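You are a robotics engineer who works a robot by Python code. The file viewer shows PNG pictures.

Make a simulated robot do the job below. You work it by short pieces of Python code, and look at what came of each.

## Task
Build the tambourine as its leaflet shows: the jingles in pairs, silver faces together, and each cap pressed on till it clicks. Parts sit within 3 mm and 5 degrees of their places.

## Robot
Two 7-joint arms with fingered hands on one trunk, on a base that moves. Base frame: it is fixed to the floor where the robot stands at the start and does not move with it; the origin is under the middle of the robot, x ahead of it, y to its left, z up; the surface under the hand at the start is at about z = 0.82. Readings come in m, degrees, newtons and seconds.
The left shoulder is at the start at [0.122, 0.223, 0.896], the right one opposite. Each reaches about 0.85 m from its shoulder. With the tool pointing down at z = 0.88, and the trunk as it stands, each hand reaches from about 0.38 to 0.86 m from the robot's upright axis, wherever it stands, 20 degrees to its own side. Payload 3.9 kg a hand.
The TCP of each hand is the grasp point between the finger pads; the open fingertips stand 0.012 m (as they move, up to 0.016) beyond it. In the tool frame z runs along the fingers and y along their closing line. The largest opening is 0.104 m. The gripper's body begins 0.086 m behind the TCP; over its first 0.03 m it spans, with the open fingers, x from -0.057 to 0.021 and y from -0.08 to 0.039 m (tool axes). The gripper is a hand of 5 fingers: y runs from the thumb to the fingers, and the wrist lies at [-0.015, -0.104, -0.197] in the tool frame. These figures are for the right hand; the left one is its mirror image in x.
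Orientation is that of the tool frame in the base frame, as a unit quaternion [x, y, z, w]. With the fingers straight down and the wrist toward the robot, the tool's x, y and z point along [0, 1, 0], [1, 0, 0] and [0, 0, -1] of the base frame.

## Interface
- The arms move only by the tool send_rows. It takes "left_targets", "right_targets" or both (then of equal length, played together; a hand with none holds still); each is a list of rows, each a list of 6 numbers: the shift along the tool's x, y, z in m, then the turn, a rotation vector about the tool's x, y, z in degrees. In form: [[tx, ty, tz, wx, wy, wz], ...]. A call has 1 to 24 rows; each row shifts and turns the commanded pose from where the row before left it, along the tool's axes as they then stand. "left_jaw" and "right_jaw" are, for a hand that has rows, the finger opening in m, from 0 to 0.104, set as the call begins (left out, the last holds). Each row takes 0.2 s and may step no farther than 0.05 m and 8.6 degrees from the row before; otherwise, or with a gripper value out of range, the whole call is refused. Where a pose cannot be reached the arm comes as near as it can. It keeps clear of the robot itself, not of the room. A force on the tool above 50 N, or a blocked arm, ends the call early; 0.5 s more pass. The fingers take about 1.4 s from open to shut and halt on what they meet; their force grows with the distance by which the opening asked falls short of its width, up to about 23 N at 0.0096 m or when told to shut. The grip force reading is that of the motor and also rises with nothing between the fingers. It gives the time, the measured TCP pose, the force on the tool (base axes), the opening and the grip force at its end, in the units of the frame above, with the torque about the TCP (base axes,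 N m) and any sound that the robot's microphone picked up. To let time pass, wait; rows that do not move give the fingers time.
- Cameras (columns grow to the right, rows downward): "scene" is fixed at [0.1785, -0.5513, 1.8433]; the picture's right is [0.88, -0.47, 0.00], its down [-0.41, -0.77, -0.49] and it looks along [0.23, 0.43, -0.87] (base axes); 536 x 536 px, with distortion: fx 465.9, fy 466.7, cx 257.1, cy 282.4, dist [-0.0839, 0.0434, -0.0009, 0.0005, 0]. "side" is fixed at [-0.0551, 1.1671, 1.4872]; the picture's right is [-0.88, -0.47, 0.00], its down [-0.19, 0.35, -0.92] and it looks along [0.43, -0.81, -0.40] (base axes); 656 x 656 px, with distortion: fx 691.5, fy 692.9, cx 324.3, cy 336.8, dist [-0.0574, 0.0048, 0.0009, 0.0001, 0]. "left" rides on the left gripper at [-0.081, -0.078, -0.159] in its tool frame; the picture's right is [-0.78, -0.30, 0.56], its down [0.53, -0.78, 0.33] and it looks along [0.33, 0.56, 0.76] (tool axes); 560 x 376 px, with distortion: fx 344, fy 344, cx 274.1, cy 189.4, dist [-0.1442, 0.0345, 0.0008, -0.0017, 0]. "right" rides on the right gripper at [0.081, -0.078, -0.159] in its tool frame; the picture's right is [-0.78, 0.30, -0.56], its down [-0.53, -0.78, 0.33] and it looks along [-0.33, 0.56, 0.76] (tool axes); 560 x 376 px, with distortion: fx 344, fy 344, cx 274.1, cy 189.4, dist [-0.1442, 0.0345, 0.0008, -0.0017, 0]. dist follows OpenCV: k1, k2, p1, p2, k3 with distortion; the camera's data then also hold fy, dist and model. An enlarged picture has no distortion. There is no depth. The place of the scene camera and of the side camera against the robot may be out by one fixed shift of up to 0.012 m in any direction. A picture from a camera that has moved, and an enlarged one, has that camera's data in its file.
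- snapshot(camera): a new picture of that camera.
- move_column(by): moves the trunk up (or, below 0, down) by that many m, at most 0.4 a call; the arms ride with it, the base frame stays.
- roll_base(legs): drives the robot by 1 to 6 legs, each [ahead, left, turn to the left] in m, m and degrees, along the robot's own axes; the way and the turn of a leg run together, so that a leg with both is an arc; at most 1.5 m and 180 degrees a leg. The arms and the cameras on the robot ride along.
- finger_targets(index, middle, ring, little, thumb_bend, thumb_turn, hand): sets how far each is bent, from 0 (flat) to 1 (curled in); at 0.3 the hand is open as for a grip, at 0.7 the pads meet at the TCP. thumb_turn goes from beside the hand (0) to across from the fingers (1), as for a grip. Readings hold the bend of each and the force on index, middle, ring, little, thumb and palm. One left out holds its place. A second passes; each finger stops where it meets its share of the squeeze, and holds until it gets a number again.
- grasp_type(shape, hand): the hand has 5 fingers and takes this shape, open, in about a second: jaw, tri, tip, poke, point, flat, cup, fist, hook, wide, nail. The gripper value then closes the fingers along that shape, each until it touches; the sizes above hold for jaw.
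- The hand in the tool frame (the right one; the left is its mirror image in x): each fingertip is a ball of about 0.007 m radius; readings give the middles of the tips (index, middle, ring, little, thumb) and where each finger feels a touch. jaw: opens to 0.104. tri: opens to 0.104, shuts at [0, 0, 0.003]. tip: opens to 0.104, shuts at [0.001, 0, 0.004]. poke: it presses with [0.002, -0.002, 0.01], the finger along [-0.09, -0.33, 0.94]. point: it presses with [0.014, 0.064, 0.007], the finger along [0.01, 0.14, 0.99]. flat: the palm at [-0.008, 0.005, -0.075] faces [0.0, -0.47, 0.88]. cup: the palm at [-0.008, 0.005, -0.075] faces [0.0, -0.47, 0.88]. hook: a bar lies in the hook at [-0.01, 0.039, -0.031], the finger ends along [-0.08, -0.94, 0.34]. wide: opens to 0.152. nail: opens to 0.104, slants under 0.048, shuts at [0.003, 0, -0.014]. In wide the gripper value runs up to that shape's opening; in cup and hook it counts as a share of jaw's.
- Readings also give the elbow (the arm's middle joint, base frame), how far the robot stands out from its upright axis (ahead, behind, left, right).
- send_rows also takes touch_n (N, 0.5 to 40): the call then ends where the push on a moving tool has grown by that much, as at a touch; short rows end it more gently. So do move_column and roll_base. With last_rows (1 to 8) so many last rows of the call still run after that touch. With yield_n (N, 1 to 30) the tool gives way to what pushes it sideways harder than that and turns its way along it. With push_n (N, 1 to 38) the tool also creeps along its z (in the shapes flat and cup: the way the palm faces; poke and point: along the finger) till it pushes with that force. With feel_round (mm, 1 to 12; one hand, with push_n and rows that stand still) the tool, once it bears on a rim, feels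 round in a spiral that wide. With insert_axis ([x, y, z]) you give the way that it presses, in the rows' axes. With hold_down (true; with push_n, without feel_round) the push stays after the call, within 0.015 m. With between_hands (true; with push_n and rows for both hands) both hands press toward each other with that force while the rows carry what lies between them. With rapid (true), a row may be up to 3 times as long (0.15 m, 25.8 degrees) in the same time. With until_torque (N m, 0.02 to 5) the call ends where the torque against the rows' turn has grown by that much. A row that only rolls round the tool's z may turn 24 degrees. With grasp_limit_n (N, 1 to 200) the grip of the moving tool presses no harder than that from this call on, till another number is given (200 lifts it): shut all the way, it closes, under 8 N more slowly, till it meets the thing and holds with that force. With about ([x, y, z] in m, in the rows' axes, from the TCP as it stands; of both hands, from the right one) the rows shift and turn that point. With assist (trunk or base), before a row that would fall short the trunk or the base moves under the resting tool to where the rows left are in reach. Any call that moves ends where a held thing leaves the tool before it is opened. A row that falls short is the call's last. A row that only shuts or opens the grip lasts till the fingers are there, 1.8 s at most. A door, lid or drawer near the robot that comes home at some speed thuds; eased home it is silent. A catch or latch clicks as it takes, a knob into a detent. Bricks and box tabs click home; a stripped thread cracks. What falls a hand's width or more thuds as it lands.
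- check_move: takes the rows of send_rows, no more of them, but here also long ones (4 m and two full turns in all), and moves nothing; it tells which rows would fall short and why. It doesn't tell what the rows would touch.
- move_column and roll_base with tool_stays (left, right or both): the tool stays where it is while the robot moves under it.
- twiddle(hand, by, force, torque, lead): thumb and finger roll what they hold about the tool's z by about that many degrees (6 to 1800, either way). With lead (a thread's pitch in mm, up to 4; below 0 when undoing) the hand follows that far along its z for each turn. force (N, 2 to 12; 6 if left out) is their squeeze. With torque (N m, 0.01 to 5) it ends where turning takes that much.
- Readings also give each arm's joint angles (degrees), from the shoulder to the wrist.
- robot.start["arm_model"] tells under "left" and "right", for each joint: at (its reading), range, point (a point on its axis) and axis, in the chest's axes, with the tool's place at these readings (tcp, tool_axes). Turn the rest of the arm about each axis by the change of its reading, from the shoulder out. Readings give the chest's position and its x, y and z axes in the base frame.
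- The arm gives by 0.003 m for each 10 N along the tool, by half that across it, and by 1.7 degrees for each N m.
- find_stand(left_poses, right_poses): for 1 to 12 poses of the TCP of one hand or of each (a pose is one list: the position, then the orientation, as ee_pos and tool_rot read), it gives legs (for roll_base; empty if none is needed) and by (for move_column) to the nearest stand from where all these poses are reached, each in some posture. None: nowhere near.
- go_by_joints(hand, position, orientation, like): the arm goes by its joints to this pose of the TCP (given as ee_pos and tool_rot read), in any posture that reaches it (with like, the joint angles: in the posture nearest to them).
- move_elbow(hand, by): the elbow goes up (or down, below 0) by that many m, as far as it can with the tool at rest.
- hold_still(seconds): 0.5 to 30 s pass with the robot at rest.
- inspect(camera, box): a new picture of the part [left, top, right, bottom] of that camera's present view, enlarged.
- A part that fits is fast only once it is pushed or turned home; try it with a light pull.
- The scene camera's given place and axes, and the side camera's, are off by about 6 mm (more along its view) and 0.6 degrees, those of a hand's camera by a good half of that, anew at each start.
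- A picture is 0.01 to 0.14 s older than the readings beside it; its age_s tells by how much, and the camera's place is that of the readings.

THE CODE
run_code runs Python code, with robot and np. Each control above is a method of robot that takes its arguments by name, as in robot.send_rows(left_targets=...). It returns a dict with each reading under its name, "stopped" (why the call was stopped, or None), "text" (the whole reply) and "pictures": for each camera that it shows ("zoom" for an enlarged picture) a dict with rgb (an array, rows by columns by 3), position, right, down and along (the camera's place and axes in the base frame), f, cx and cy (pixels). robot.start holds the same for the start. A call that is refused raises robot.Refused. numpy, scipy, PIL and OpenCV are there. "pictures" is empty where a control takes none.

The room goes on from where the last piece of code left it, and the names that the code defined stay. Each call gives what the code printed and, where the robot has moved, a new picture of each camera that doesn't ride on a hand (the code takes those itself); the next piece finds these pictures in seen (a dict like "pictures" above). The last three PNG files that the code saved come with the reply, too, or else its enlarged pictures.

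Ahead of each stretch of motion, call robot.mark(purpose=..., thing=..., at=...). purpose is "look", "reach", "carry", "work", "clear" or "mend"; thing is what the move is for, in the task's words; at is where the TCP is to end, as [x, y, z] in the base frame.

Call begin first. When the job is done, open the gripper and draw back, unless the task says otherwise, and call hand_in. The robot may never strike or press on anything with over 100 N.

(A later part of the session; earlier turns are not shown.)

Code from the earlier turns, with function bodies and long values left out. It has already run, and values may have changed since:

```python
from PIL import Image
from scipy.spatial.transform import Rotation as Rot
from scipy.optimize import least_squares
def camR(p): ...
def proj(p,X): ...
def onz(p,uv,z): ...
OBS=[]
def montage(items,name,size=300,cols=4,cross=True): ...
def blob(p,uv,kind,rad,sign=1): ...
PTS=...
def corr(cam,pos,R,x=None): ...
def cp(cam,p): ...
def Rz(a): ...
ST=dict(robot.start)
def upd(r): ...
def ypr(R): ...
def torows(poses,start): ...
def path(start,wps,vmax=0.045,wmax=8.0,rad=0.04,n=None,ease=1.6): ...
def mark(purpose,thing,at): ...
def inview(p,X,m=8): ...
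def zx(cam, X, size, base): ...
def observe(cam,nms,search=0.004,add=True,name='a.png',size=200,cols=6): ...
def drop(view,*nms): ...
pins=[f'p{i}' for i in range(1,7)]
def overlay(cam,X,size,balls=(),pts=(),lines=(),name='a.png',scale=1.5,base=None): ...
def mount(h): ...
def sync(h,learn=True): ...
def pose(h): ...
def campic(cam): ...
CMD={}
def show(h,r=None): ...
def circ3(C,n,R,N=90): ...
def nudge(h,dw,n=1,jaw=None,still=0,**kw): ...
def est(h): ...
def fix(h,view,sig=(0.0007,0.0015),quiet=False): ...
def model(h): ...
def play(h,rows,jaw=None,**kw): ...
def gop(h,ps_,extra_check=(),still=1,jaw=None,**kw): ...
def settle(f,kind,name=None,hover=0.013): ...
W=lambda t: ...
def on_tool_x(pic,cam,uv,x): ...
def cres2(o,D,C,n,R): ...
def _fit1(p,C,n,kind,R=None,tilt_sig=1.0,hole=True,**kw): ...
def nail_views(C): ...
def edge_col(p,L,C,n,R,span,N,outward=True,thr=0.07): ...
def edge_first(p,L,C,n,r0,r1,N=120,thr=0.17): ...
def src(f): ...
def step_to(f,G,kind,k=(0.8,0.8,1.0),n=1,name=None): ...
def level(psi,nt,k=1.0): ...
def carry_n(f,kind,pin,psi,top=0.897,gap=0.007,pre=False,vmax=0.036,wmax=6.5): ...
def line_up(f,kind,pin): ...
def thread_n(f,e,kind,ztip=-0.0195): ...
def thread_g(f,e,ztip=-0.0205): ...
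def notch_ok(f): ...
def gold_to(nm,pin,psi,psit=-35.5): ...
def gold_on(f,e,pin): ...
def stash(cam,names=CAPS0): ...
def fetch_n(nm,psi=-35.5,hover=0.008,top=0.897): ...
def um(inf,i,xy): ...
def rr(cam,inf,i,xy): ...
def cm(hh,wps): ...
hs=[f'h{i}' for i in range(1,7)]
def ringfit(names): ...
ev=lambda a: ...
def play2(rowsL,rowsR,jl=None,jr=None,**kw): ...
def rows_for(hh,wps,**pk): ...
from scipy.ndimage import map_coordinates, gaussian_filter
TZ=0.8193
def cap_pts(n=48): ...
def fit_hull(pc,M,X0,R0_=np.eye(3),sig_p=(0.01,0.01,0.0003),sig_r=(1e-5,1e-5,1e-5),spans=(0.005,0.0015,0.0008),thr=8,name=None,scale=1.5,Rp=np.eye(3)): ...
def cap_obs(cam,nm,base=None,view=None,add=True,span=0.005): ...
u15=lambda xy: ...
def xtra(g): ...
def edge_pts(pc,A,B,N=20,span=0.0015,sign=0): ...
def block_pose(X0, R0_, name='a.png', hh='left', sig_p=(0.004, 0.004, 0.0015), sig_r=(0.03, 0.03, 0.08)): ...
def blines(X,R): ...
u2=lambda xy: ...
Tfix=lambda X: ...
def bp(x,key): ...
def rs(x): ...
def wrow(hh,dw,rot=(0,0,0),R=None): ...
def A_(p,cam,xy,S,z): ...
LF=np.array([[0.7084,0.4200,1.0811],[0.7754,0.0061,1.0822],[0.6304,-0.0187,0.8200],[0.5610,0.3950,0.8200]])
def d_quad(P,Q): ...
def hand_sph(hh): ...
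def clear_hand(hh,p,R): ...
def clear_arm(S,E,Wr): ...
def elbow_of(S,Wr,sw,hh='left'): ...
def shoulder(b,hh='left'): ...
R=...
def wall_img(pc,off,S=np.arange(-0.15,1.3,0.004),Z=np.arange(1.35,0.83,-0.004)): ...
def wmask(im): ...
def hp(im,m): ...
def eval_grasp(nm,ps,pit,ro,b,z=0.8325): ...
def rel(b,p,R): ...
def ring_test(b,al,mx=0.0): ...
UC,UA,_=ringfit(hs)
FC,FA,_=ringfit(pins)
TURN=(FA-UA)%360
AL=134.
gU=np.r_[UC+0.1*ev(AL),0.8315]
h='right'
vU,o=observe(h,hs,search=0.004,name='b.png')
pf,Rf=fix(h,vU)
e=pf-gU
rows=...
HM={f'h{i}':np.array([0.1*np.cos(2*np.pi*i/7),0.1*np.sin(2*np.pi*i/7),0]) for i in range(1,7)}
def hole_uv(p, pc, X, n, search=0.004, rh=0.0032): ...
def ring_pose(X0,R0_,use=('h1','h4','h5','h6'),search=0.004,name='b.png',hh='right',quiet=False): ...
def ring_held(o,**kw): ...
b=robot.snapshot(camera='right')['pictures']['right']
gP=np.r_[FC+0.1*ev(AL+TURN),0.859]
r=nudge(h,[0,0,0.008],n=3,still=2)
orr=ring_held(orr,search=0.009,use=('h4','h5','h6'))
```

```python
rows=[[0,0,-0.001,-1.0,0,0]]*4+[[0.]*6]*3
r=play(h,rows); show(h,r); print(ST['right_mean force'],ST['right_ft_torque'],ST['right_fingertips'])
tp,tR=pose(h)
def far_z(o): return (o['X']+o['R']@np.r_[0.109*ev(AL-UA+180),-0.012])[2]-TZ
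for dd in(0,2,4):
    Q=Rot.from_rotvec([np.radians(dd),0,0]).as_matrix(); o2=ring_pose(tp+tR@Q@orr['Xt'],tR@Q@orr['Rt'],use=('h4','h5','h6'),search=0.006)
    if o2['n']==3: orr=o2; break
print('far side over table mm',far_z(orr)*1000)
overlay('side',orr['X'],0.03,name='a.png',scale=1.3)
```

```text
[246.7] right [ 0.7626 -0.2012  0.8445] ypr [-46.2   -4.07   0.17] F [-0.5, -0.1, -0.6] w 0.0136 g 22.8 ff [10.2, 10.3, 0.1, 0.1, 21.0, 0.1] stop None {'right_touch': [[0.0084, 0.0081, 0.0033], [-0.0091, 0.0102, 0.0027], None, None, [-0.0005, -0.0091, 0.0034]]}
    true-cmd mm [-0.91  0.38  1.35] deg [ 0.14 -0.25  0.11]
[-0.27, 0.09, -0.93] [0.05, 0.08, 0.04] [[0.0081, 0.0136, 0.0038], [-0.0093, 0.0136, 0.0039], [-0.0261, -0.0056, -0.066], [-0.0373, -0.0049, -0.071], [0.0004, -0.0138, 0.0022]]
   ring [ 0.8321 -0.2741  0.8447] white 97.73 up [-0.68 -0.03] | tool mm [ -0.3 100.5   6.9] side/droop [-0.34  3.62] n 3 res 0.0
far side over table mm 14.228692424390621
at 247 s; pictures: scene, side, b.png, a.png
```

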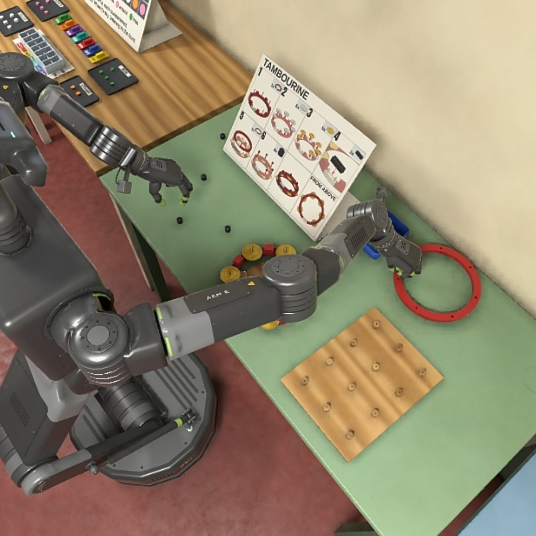

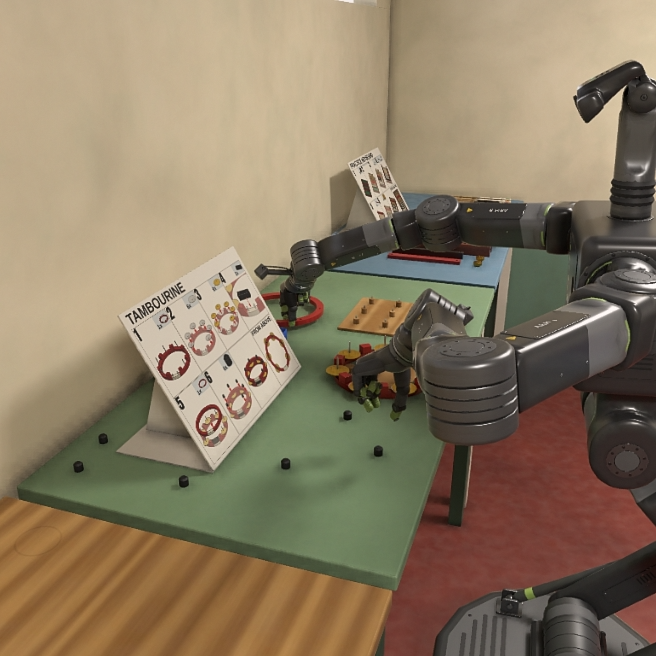

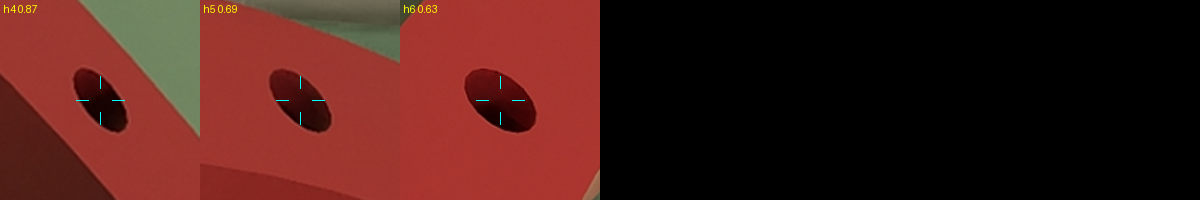

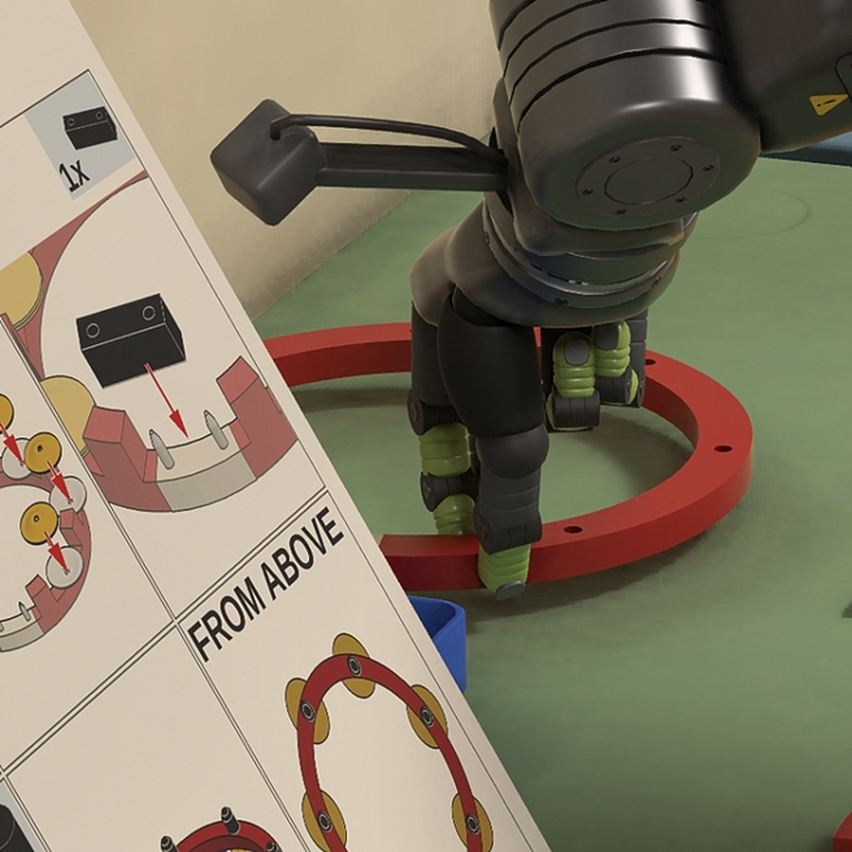

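```python
r=upd(robot.hold_still(seconds=1.0)); sync(h); show(h,r)
orr=ring_held(orr,use=('h4','h5','h6'),search=0.006,name=None); print(far_z(orr)*1000)
```

```text
[247.7] right [ 0.7625 -0.2012  0.8443] ypr [-46.21  -4.04   0.17] F [0.5, -0.3, -1.7] w 0.0136 g 23.0 ff [10.2, 10.4, 0.1, 0.1, 20.9, 0.1] stop None {'right_touch': [[0.0087, 0.009, 0.0026], [-0.0094, 0.0102, 0.004], None, None, [0.0005, -0.0091, 0.0025]]}
    true-cmd mm [-0.98  0.35  1.2 ] deg [ 0.17 -0.23  0.1 ]
   ring [ 0.832  -0.274   0.8447] white 97.77 up [-0.55 -0.09] | tool mm [ -0.3 100.4   6.7] side/droop [-0.29  3.72] n 3 res 0.0
13.971120312431196
at 248 s; pictures: scene, side, 998_zoom.png, 999_zoom.png, 1000_zoom.png
```

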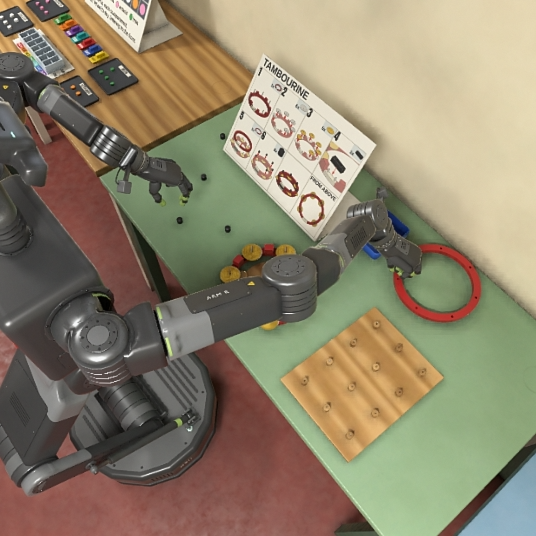

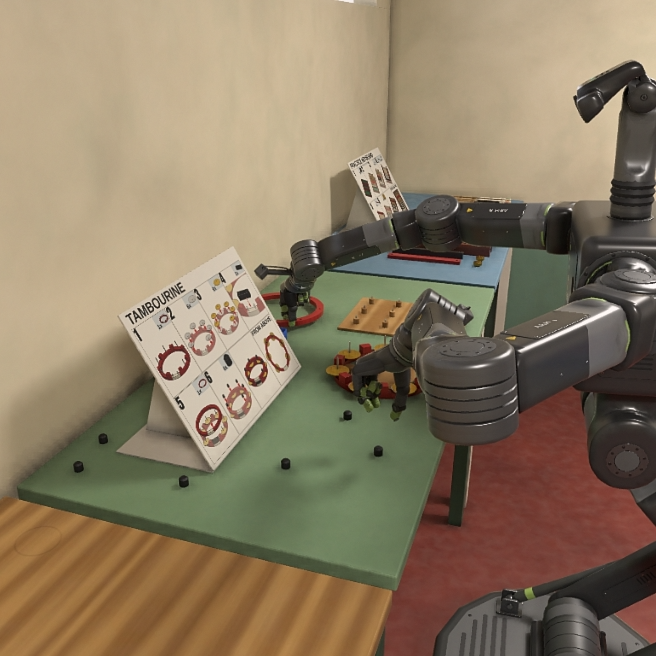

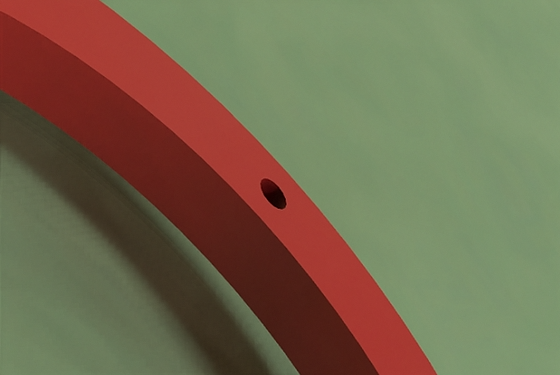

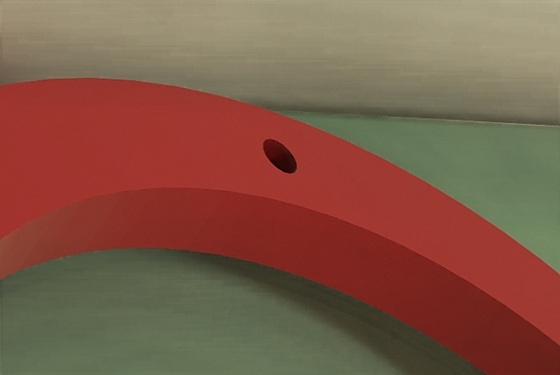

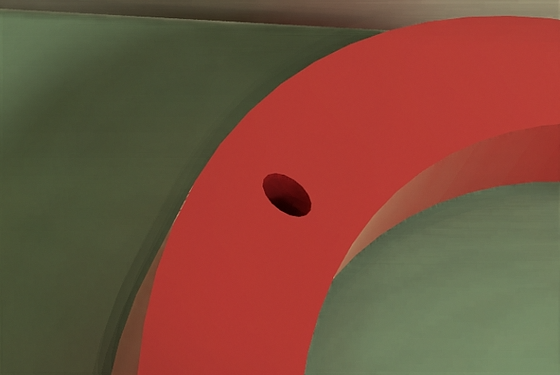

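```python
def ring_goal(o,gap):
    R=Rz(FA)@o['Rt'].T; return np.r_[FC,PTS['p1'][2]+0.012+gap]-R@o['Xt'],R
tgt,Rg=ring_goal(orr,0.012); print(tgt,ypr(Rg))
p=model(h); R1=CMD[h][1]
ps_=path((p,R1),[(np.r_[p[:2]+[-0.01,0],0.908],R1),(np.r_[tgt[:2],0.912],Rg),(tgt,Rg)],vmax=0.028,wmax=5.5,rad=[0.035,0.02],ease=3)
t=np.linspace(0,2*np.pi,60)[:,None]; rim=np.c_[0.109*np.cos(t),0.109*np.sin(t),-0.012+0*t]
print(len(ps_),'ring-leaflet',min(d_quad(q+(orr['Xt']+rim@orr['Rt'].T)@Q.T,LF).min() for q,Q in ps_),'hand-leaflet',min(clear_hand(h,q,Q)[0] for q,Q in ps_))
print([round((q+(orr['Xt']+rim@orr['Rt'].T)@Q.T)[:,2].min(),3) for q,Q in ps_])
r=gop(h,ps_,extra_check=[(tgt-[0,0,0.034],Rg)],still=2); print(ST['right_joint angles'])
orr=ring_held(orr,use=('h4','h5','h6'),search=0.006,name='b.png')
vR,o=observe(h,pins,search=0.003,name='c.png',add=True)
b=robot.snapshot(camera='right')['pictures']['right']; Image.fromarray(b['rgb']).resize((1120,752),Image.LANCZOS).save('a.png')
```

```text
[ 0.3864 -0.1505  0.8916] [45.57 -3.72 -0.29]
23 ring-leaflet 0.03689006762202973 hand-leaflet 0.04405158480885357
[np.float64(0.835), np.float64(0.849), np.float64(0.871), np.float64(0.89), np.float64(0.896), np.float64(0.896), np.float64(0.897), np.float64(0.897), np.float64(0.897), np.float64(0.897), np.float64(0.897), np.float64(0.898), np.float64(0.898), np.float64(0.898), np.float64(0.898), np.float64(0.899), np.float64(0.899), np.float64(0.899), np.float64(0.899), np.float64(0.9), np.float64(0.896), np.float64(0.884), np.float64(0.879)]
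[253.6] right [ 0.3847 -0.153   0.8916] ypr [45.52 -3.62 -0.24] F [0.0, -0.3, -0.2] w 0.0135 g 22.8 ff [9.5, 10.9, 0.0, 0.0, 20.9, 0.0] stop None {'right_touch': [[0.0093, 0.0095, 0.0024], [-0.0077, 0.0101, 0.0031], None, None, [0.0009, -0.0094, 0.0033]]}
    true-cmd mm [-1.68 -2.55 -0.03] deg [-0.04  0.11 -0.04]
    rows 25 err mm [-1.9 -1.2  0.1]
[106.6, 83.3, -123.1, 140.4, -129.7, 41.7, -140.7]
   ring [ 0.4554 -0.0814  0.8889] white -170.88 up [0.78 1.17] | tool mm [ -0.3 100.3   9. ] side/droop [0.03 5.  ] n 3 res 0.0
right26
at 254 s; pictures: scene, side, b.png, a.png
```

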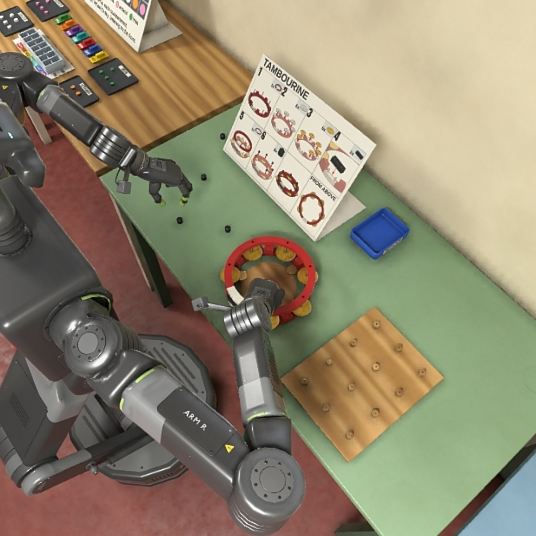

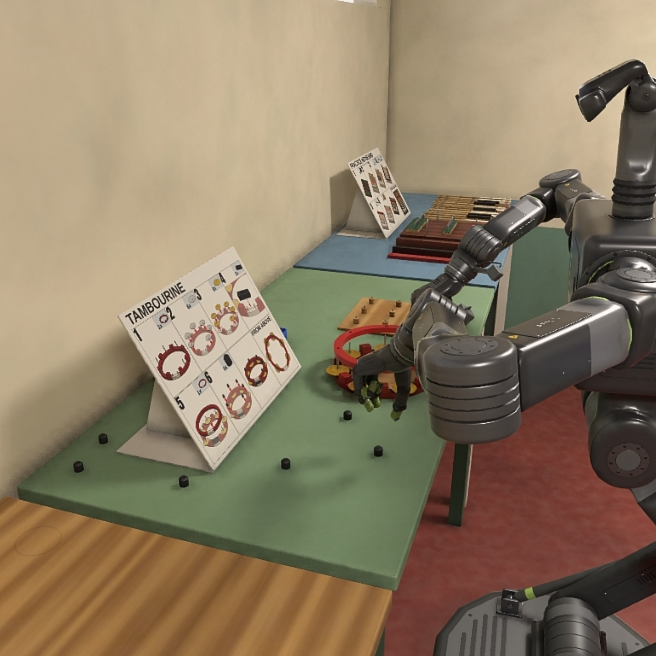

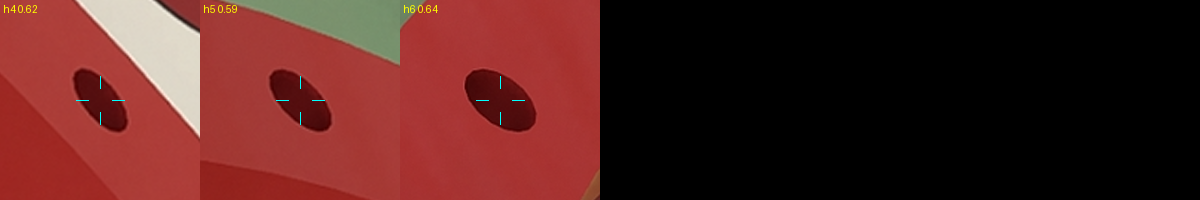

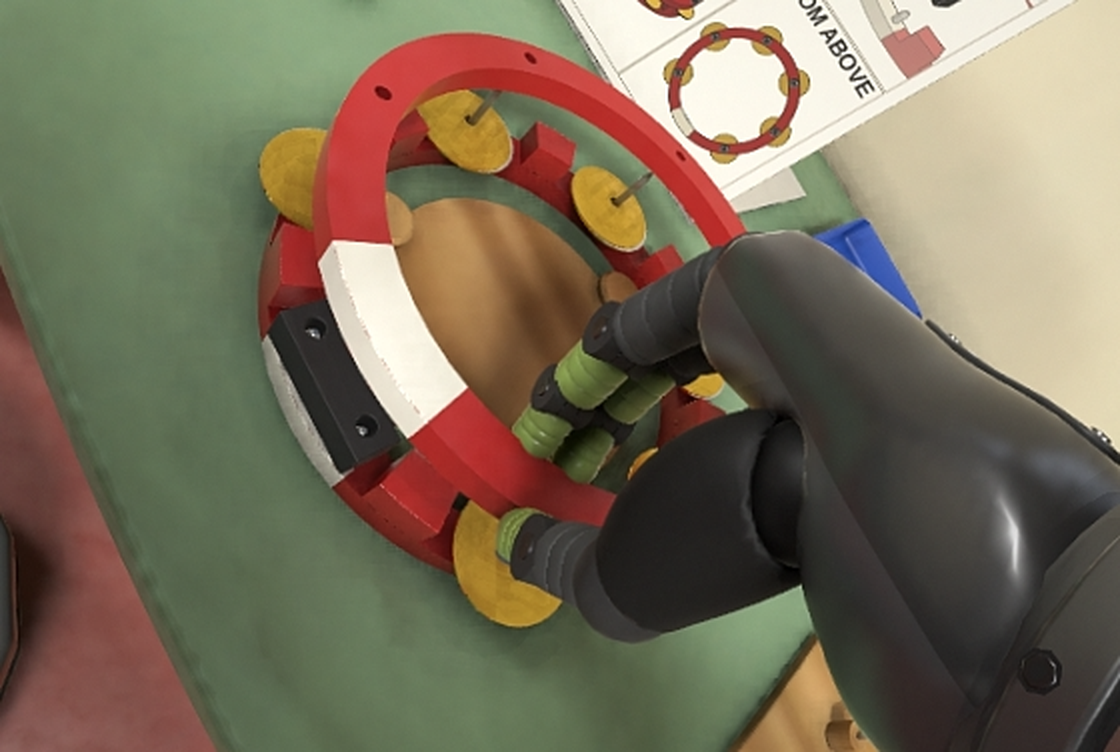

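```python
def shaft_obs(hh,nm,base,z0=0.846,z1=0.858,tile=None):
    # sideways offset of a pin's shaft: returns picture points on its middle line
    A=np.r_[PTS[nm][:2],z0]; B=np.r_[PTS[nm][:2],z1]; p=zx(hh,(A+B)/2,0.012,base); pc=cp(hh,p); k=p['f']/((A-pc['position'])@camR(pc)[:,2])
    a,b=proj(pc,A)[0],proj(pc,B)[0]; d=(b-a)/np.linalg.norm(b-a); n=np.array([d[1],-d[0]]); ts=np.arange(-0.0065*k,0.0065*k,0.25); G=0
    for u in np.linspace(0,1,25):
        q=a+(b-a)*u; G=G+np.sqrt(sum(np.gradient(map_coordinates(gaussian_filter(p['rgb'][:,:,c].astype(float),0.8),[q[1]+ts*n[1],q[0]+ts*n[0]],order=1,mode='nearest'))**2 for c in range(3)))
    w=int(round(0.002*k/0.25)); from scipy.ndimage import maximum_filter1d
    Gm=gaussian_filter(G,1.5); s=np.sqrt(Gm[2*w:]*Gm[:-2*w]); j=s.argmax(); t=ts[j+w]; uv=(a+b)/2+t*n
    if tile is not None: tile.append((f'{nm} {t/k*1000:.1f}',p,uv,0.008*k))
    return (A+B)/2,pc,uv,n,k
def fix2(hh,view,shafts,sig=(0.001,0.002)):
    ob=[o for o in OBS if o['view']==view]; t,Cm=mount(hh); pe,Re=est(hh); tp,tR=pose(hh)
    def rs(x):
        R=Rot.from_rotvec(x[3:]).as_matrix()@Re; p=pe+x[:3]; pos,Rc=corr(hh,p+R@t,R@Cm); r=[x[:3]/sig[0],x[3:]/sig[1]]
        for o in ob: v=(PTS[o['name']]-pos)@Rc; r.append((v[:2]/v[2]-o['n'])*v[2]/0.00015)
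        for X,pc,uv,n,k in shafts: r.append([(proj(pc,(X-p)@R@tR.T+tp)[0]-uv)@n/k/0.00015])
        return np.concatenate(r)
    s=least_squares(rs,np.zeros(6),loss='soft_l1',x_scale=0.001); x=s.x; print('   fix mm',(x[:3]*1000).round(1),'deg',np.degrees(x[3:]).round(2),'res',np.abs(s.fun[6:]).round(1))
    return pe+x[:3],Rot.from_rotvec(x[3:]).as_matrix()@Re
def ring_err(o,pf,Rf):
    X=pf+Rf@o['Xt']; R=Rf@o['Rt']; E=np.array([X+R@(HM[f'h{i}']-[0,0,0.012])-PTS[f'p{i}'] for i in range(1,7)])
    print('   holes-pins',' '.join(str((e*1000).round(1)) for e in E),'yaw err',round((np.degrees(np.arctan2(R[1,0],R[0,0]))-FA+180)%360-180,2),'up',np.degrees(R[:2,2]).round(2)); return X,R,E
def ring_look(o,z1=0.858):
    o=ring_held(o,use=('h4','h5','h6'),search=0.006,name=None)
    v,_=observe(h,['d1','d2'],search=0.003,name='b.png'); tl=[]; base=campic(h); sh=[shaft_obs(h,n,base,z0=z1-0.010,z1=z1,tile=tl) for n in('p4','p5')]; montage(tl,'c.png',200,6)
    pf,Rf=fix2(h,v,sh); X,R,E=ring_err(o,pf,Rf); return o,pf,Rf,X,R,E
orr,pf,Rf,XR,RR,E=ring_look(orr)
base=campic('scene'); tl=[]
for nm in hs:
    X=XR+RR@HM[nm]; p=zx('scene',X,0.012,base); pc=cp('scene',p); uv,q=hole_uv(p,pc,X,RR[:,2],0.003); k=p['f']/((X-pc['position'])@camR(pc)[:,2])
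    if uv is not None: print(nm,((onz(pc,uv,X[2])-X)*1000).round(1),round(q,2)); tl.append((nm,p,uv,0.008*k))
montage(tl,'a.png',200,6);
```

```text
ring [ 0.4553 -0.0816  0.8891] white -170.83 up [0.82 1.21] | tool mm [ -0.3 100.1   8.8] side/droop [0.03 5.06] n 3 res 0.0
right27 d1:[-1.37  0.4 ] d2:[-1.22  0.44]
   fix mm [ 1.6 -1.6 -0.1] deg [-0.02 -0.01  0.15] res [0.3 0.1 0.1 0.2 0.4 0.1]
   holes-pins [-0.9 -2.9 12.3] [-1.  -3.2 11.4] [-0.8 -3.5  9.3] [-0.6 -3.5  7.6] [-0.4 -3.1  7.6] [-0.4 -2.9  9.3] yaw err -0.2 up [0.74 1.23]
h2 [-0.5  0.4  0. ] 0.75
h3 [-0.4  0.3  0. ] 0.58
h4 [-0.2  0.3  0. ] 0.65
h5 [-0.   0.3  0. ] 0.61
h6 [-0.   0.5  0. ] 0.68
at 254 s; pictures: b.png, c.png, a.png
```

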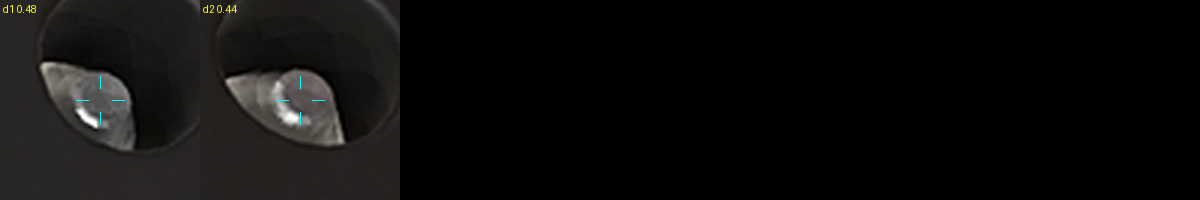

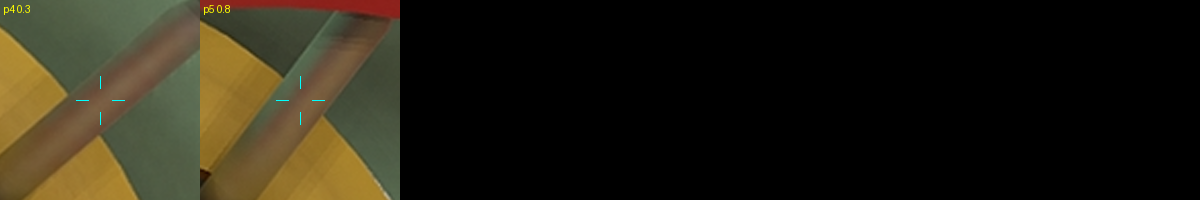

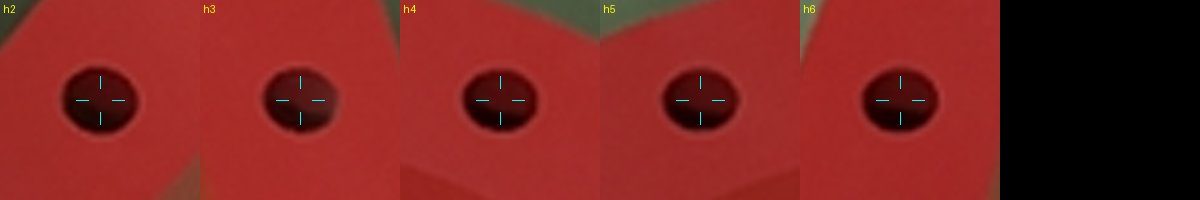

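```python
def ring_move(o,pf,Rf,gap,n=2,k=1.0,off=(0,0,0),dyaw=0):
    R=Rz(FA+dyaw)@o['Rt'].T; tgt=np.r_[FC,PTS['p1'][2]+0.012+gap]+np.array(off)-R@o['Xt']; d=tgt-pf; d[:2]*=k; rv=Rot.from_matrix(R@Rf.T).as_rotvec(degrees=True)
    print('move',(d*1000).round(1),rv.round(2)); p0,R0_=CMD[h]
    ps_=[(p0+d*(i+1)/n,Rot.from_rotvec(rv*(i+1)/n,degrees=True).as_matrix()@R0_) for i in range(n)]
    return torows(ps_,CMD[h])
r=play(h,ring_move(orr,pf,Rf,0.0035,n=3,k=0.85,off=(0.0001,-0.0001,0),dyaw=0.05)+[[0.]*6]); show(h,r)
orr,pf,Rf,XR,RR,E=ring_look(orr,z1=0.853)
```

```text
move [ 0.8  2.1 -8.8] [ 1.23 -0.73  0.24]
[254.6] right [ 0.3864 -0.1501  0.8825] ypr [45.56 -5.2  -0.2 ] F [0.0, -0.1, -0.9] w 0.0128 g 23.1 ff [9.9, 13.5, 0.1, 0.0, 22.8, 0.1] stop None {'right_touch': [[0.0105, 0.0091, 0.0039], [-0.0061, 0.0094, 0.0023], None, None, [0.0013, -0.0107, 0.0029]]}
    true-cmd mm [-0.78 -1.71 -0.35] deg [-0.12 -0.24 -0.25]
Traceback (most recent call last):
  File "code133", line 8, in <module>
    orr,pf,Rf,XR,RR,E=ring_look(orr,z1=0.853)
                      ~~~~~~~~~^^^^^^^^^^^^^^
  File "code132", line 25, in ring_look
    o=ring_held(o,use=('h4','h5','h6'),search=0.006,name=None)
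  File "code127", line 32, in ring_held
    tp,tR=pose('right'); return ring_pose(tp+tR@o['Xt'],tR@o['Rt'],**kw)
                                ~~~~~~~~~^^^^^^^^^^^^^^^^^^^^^^^^^^^^^^^
  File "code127", line 29, in ring_pose
    if not quiet: print('   ring',X.round(4),'white',round(np.degrees(np.arctan2(R[1,0],R[0,0])),2),'up',np.degrees(R[:2,2]).round(2),'| tool mm',(o['Xt']*1000).round(1),'side/droop',np.degrees(nt[:2]).round(2),'n',len(ob),'res',np.abs(s.fun[:-6]).max().round(1))
                                                                                                                                                                                                                                     ~~~~~~~~~~~~~~~~~~~~~~^^
ValueError: zero-size array to reduction operation maximum which has no identity
at 255 s; pictures: scene, side, 1032_zoom.png, 1033_zoom.png, 1034_zoom.png
```

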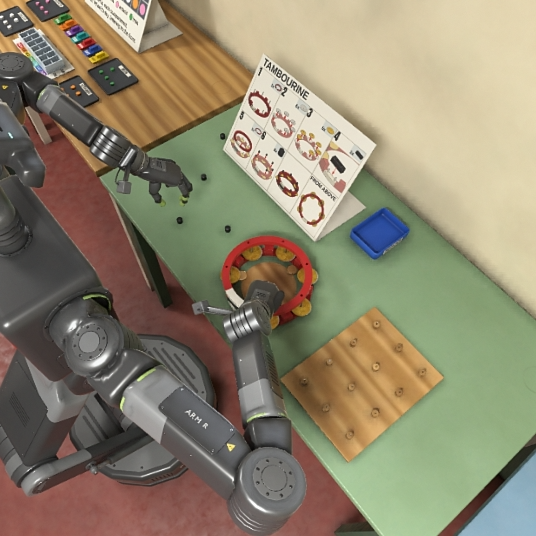

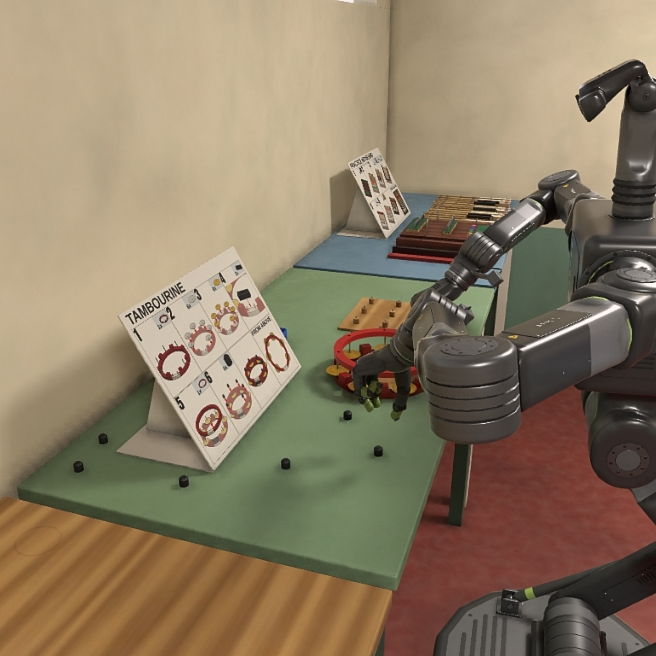

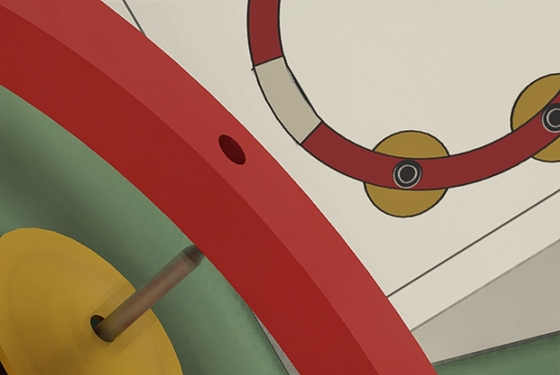

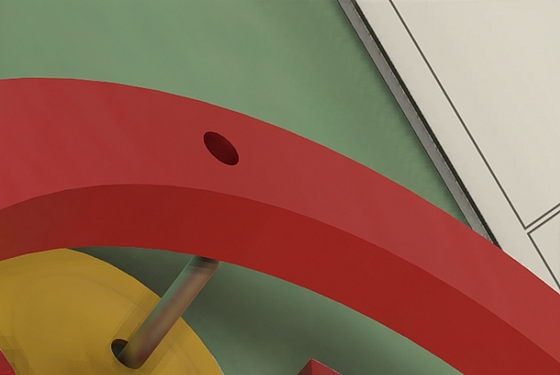

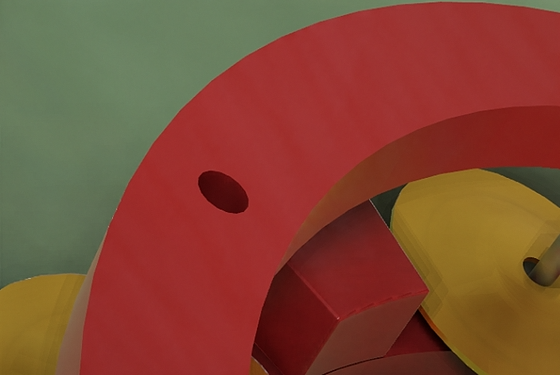

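```python
print(ST['text'])
orr=ring_held(orr,use=('h4','h5','h6'),search=0.016,name=None)
orr,pf,Rf,XR,RR,E=ring_look(orr,z1=0.853)
b=robot.snapshot(camera='right')['pictures']['right']; Image.fromarray(b['rgb']).resize((1120,752),Image.LANCZOS).save('a.png')
overlay('side',XR,0.06,name='b.png',scale=1.4)
```

```text
clock: 254.6
left_ee_pos: [0.3299, 0.2115, 0.9135]
left_tool_rot: [0.805, 0.593, 0.002, 0.003]
left_ft_force: [0.8, -0.5, -0.2]
left_ft_torque: [0.02, -0.04, -0.02]
left_gripper_width: 0.0327
left_grasp_force: 0.0
left_shape: tri
left_bend: [0.57, 0.57, 0.95, 0.96, 0.57, 1.0]
left_finger forces: [0.0, 0.0, 0.1, 0.0, 0.1, 0.1]
left_fingertips: [[-0.0087, 0.0239, 0.0033], [0.0085, 0.0238, 0.0037], [0.0248, -0.0068, -0.0563], [0.0353, -0.0081, -0.062], [0.0004, -0.0253, 0.0027]]
left_joint angles: [93.2, 58.3, -101.4, 137.8, 49.5, -60.6, 60.7]
left_elbow: [0.0985, 0.5267, 1.152]
right_ee_pos: [0.3871, -0.1492, 0.8844]
right_tool_rot: [0.377, 0.925, 0.042, 0.018]
right_ft_force: [0.0, -0.1, -0.9]
right_ft_torque: [-0.05, 0.07, -0.01]
right_gripper_width: 0.0128
right_grasp_force: 23.1
right_shape: tri
right_bend: [0.66, 0.65, 1.0, 1.0, 0.64, 1.0]
right_finger forces: [9.9, 13.5, 0.1, 0.0, 22.8, 0.1]
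right_fingertips: [[0.0102, 0.0131, 0.0031], [-0.0064, 0.0128, 0.0027], [-0.0261, -0.0056, -0.066], [-0.0373, -0.0049, -0.071], [0.001, -0.0135, 0.0036]]
right_touch: [[0.0105, 0.0091, 0.0039], [-0.0061, 0.0094, 0.0023], -, -, [0.0013, -0.0107, 0.0029]]
right_joint angles: [104.2, 83.2, -123.8, 139.9, -134.9, 38.9, -137.8]
right_elbow: [0.1998, -0.5129, 1.1576]
right joints allow a turn about the tool's z of: [10.0, -10.0]
trunk travel left (down, up): [-0.272, 0.119]
robot x, y, heading: [-0.0004, 0.003, 12.7]
stands out: [0.43, 0.383, 0.558, 0.616]
chest position: [-0.0142, -0.0045, 1.1577]
chest axes: [[0.9738, 0.2213, -0.0521], [-0.2215, 0.9752, 0.0005], [0.0509, 0.0111, 0.9986]]
   ring [ 0.4525 -0.0746  0.8827] white -168.17 up [-1.12  0.55] | tool mm [ 5.7 99.8  8.9] side/droop [0.98 4.81] n 3 res 0.0
   ring [ 0.4525 -0.0745  0.8827] white -168.18 up [-1.15  0.6 ] | tool mm [ 5.8 99.9  8.9] side/droop [1.04 4.82] n 3 res 0.0
right28 d1:[-0.73  1.37] d2:[-1.64  1.71]
   fix mm [ 1.  -1.6 -1.7] deg [-0.01 -0.01  0.14] res [0.8 0.  5.8 0.5 0.4 0.1]
   holes-pins [0.7 1.3 2.6] [0.8 5.1 4.4] [-2.2  7.4  4.8] [-5.8  6.8  3.6] [-7.5  3.5  1.6] [-6.   0.   0.4] yaw err 2.49 up [-1.14  0.56]
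at 255 s; pictures: c.png, a.png, b.png
```

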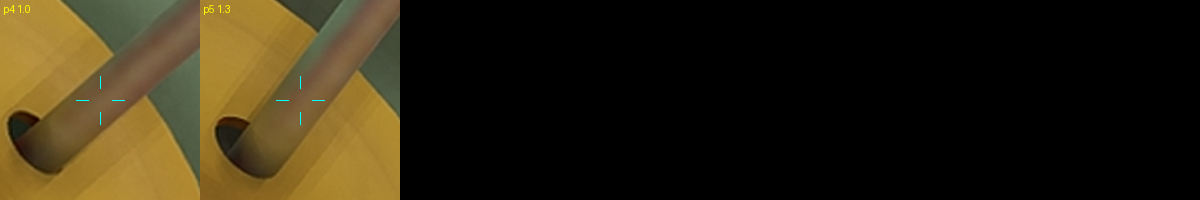

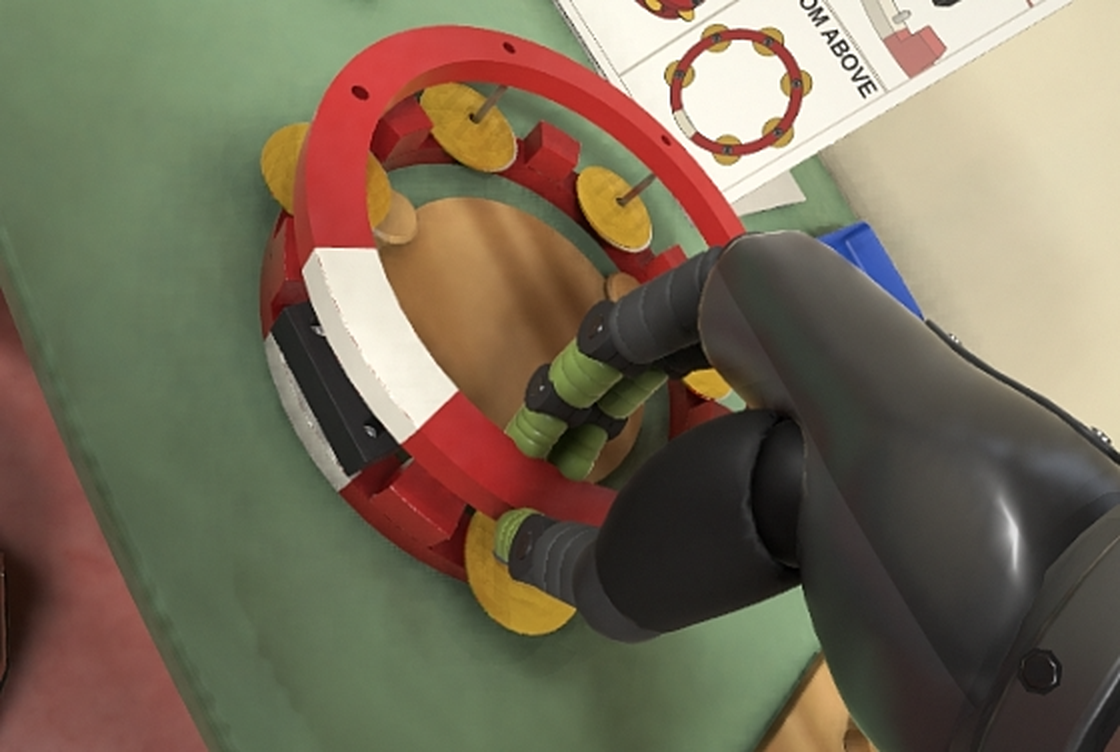

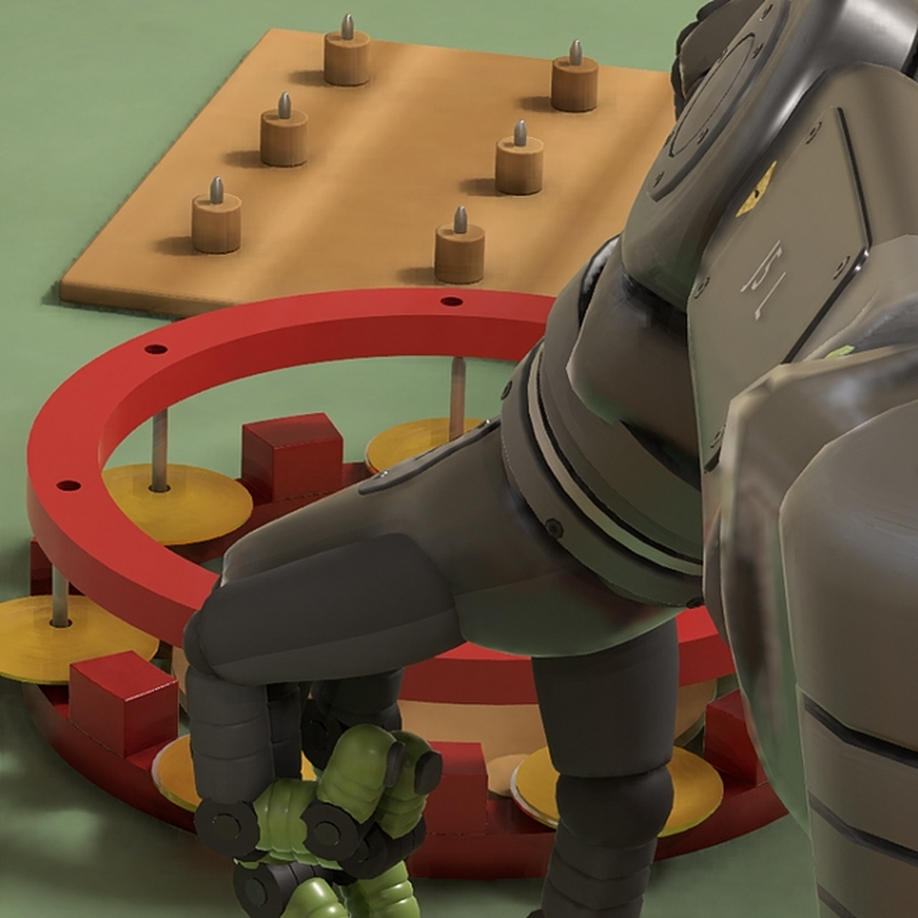

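```python
drop('right28','d2')
r=play(h,ring_move(orr,pf,Rf,0.004,n=4,k=1.0)+[[0.]*6]*2); show(h,r); print(ST['right_fingertips'])
orr=ring_held(orr,use=('h4','h5','h6'),search=0.016,name=None)
orr,pf,Rf,XR,RR,E=ring_look(orr,z1=0.853)
def scene_holes(XR,RR,name='a.png'):
    base=campic('scene'); tl=[]; out={}
    for i,nm in enumerate(hs):
        X=XR+RR@HM[nm]; p=zx('scene',X,0.012,base); pc=cp('scene',p); uv,q=hole_uv(p,pc,X,RR[:,2],0.003); k=p['f']/((X-pc['position'])@camR(pc)[:,2])
        if uv is not None: out[nm]=((onz(pc,uv,X[2])-0.012*RR[:,2]-PTS[pins[i]])*1000).round(1); tl.append((nm,p,uv,0.008*k))
    print('   scene',' '.join(f'{k}{v}' for k,v in out.items()))
    if tl and name: montage(tl,name,200,6)
    return out
so=scene_holes(XR,RR)
```

```text
move [ 0.2 -0.5  2. ] [ 0.58  1.12 -2.48]
[255.9] right [ 0.3876 -0.1508  0.8828] ypr [43.51 -4.87  1.  ] F [0.4, 0.4, -1.5] w 0.0131 g 23.0 ff [10.2, 13.1, 0.0, 0.0, 22.5, 0.1] stop None {'right_touch': [[0.0111, 0.0089, 0.0033], [-0.0067, 0.0094, 0.003], None, None, [0.0016, -0.0096, 0.0027]]}
    true-cmd mm [ 0.26 -1.86 -2.03] deg [-0.08 -0.28  0.24]
[[0.0102, 0.0131, 0.0031], [-0.0064, 0.0128, 0.0027], [-0.0261, -0.0056, -0.066], [-0.0373, -0.0049, -0.071], [0.0028, -0.0141, 0.0018]]
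   ring [ 0.4572 -0.079   0.8836] white -170.91 up [-0.06 -0.33] | tool mm [ 4.  99.5  7.7] side/droop [0.81 4.59] n 3 res 0.0
   ring [ 0.4573 -0.0789  0.8833] white -170.98 up [-0.13 -0.4 ] | tool mm [ 4.1 99.7  8. ] side/droop [0.8 4.5] n 3 res 0.0
right29 d1:[-0.33  0.49] d2:[-0.2  0.3]
   fix mm [ 0.5 -1.   0.2] deg [-0.01 -0.    0.12] res [0.5 0.3 0.2 0.  0.3 0. ]
   holes-pins [-0.4 -0.   3.8] [-0.5 -0.7  4. ] [-0.1 -1.2  4.8] [ 0.5 -1.1  5.4] [ 0.9 -0.4  5.5] [0.7 0.1 5. ] yaw err -0.42 up [-0.18 -0.47]
   scene h2[-1.  -0.3  4. ] h3[-0.6 -1.   4.8] h4[ 0.3 -0.9  5.4] h5[ 0.8 -0.1  5.5] h6[0.5 0.5 5. ]
at 256 s; pictures: scene, side, b.png, c.png, a.png
```

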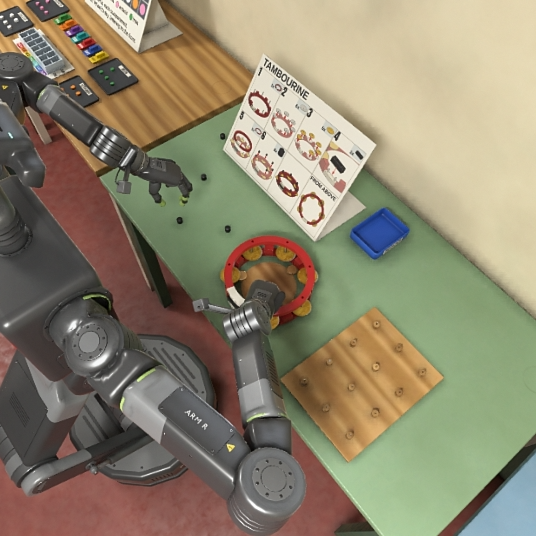

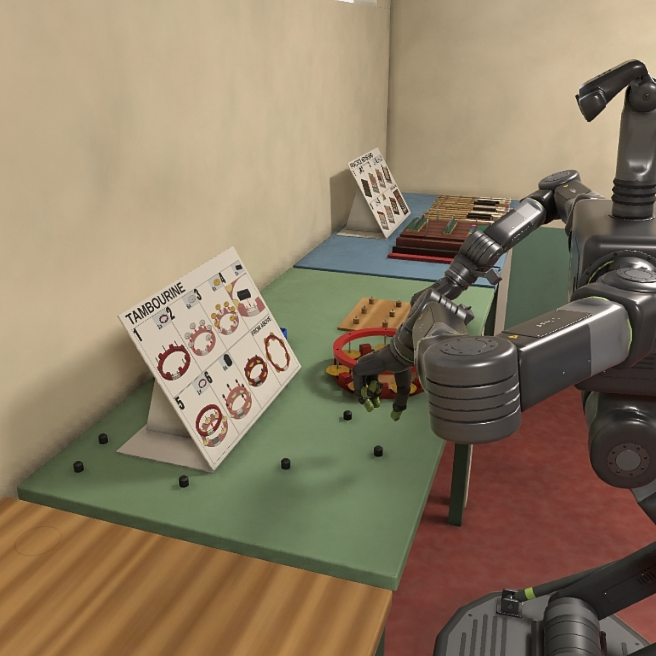

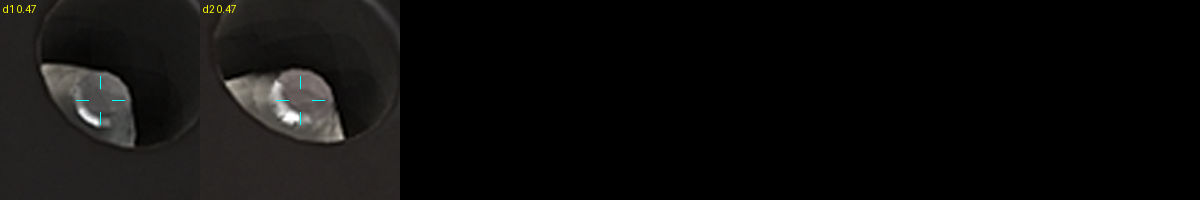

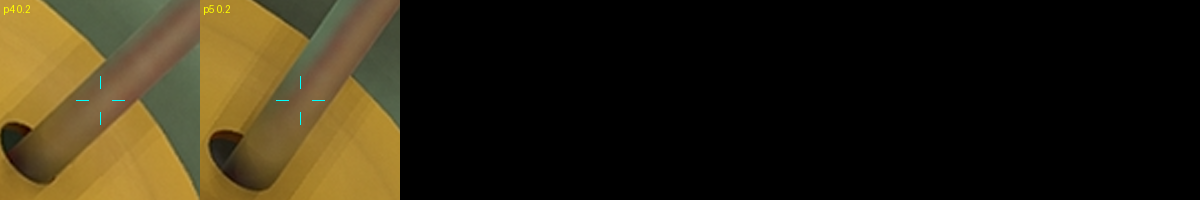

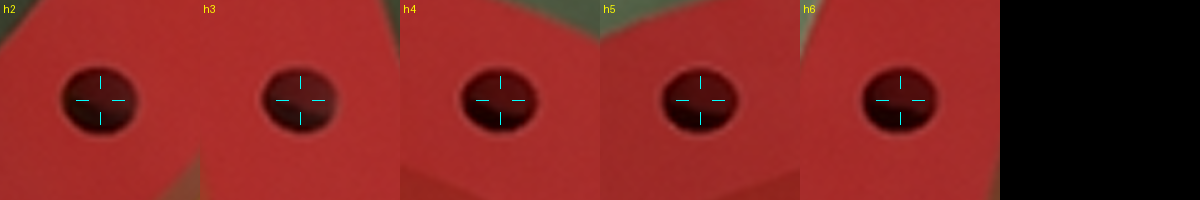

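```python
rows=ring_move(orr,pf,Rf,0.003,n=1,k=0.9)+[wrow(h,[0,0,-0.003])]*3
r=play(h,rows,touch_n=3); show(h,r)
orr=ring_held(orr,use=('h4','h5','h6'),search=0.012,name=None)
tp,tR=est(h); X,R,E=ring_err(orr,tp,tR); so=scene_holes(X,R)
overlay('side',X,0.06,name='b.png',scale=1.4)
```

```text
move [ 0.3  0.  -0.8] [-0.47  0.17  0.42]
[257.4] right [ 0.389  -0.15    0.8784] ypr [43.47 -4.74  1.14] F [-0.5, -0.1, 1.7] w 0.0133 g 22.9 ff [10.9, 11.4, 0.0, 0.0, 22.0, 0.0] stop stopped in row 4 (right hand): the force on the tool changed by as much as was asked; the commanded pose now lies on the row's line, as far along as the tool got {'right_touch': [[0.0105, 0.0099, 0.0036], [-0.0092, 0.0078, 0.0022], None, None, [0.0035, -0.0106, 0.0025]], 'stopped in row 4 (right hand)': "the force on the tool changed by as much as was asked; the commanded pose now lies on the row's line, as far along as the tool got"}
    true-cmd mm [ 1.03 -0.76 -1.02] deg [-0.07  0.14  0.02]
Traceback (most recent call last):
  File "code136", line 4, in <module>
    orr=ring_held(orr,use=('h4','h5','h6'),search=0.012,name=None)
  File "code127", line 32, in ring_held
    tp,tR=pose('right'); return ring_pose(tp+tR@o['Xt'],tR@o['Rt'],**kw)
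                                ~~~~~~~~~^^^^^^^^^^^^^^^^^^^^^^^^^^^^^^^
  File "code127", line 29, in ring_pose
    if not quiet: print('   ring',X.round(4),'white',round(np.degrees(np.arctan2(R[1,0],R[0,0])),2),'up',np.degrees(R[:2,2]).round(2),'| tool mm',(o['Xt']*1000).round(1),'side/droop',np.degrees(nt[:2]).round(2),'n',len(ob),'res',np.abs(s.fun[:-6]).max().round(1))
                                                                                                                                                                                                                                     ~~~~~~~~~~~~~~~~~~~~~~^^
ValueError: zero-size array to reduction operation maximum which has no identity
at 257 s; pictures: scene, side, 1069_zoom.png, 1070_zoom.png, 1071_zoom.png
```

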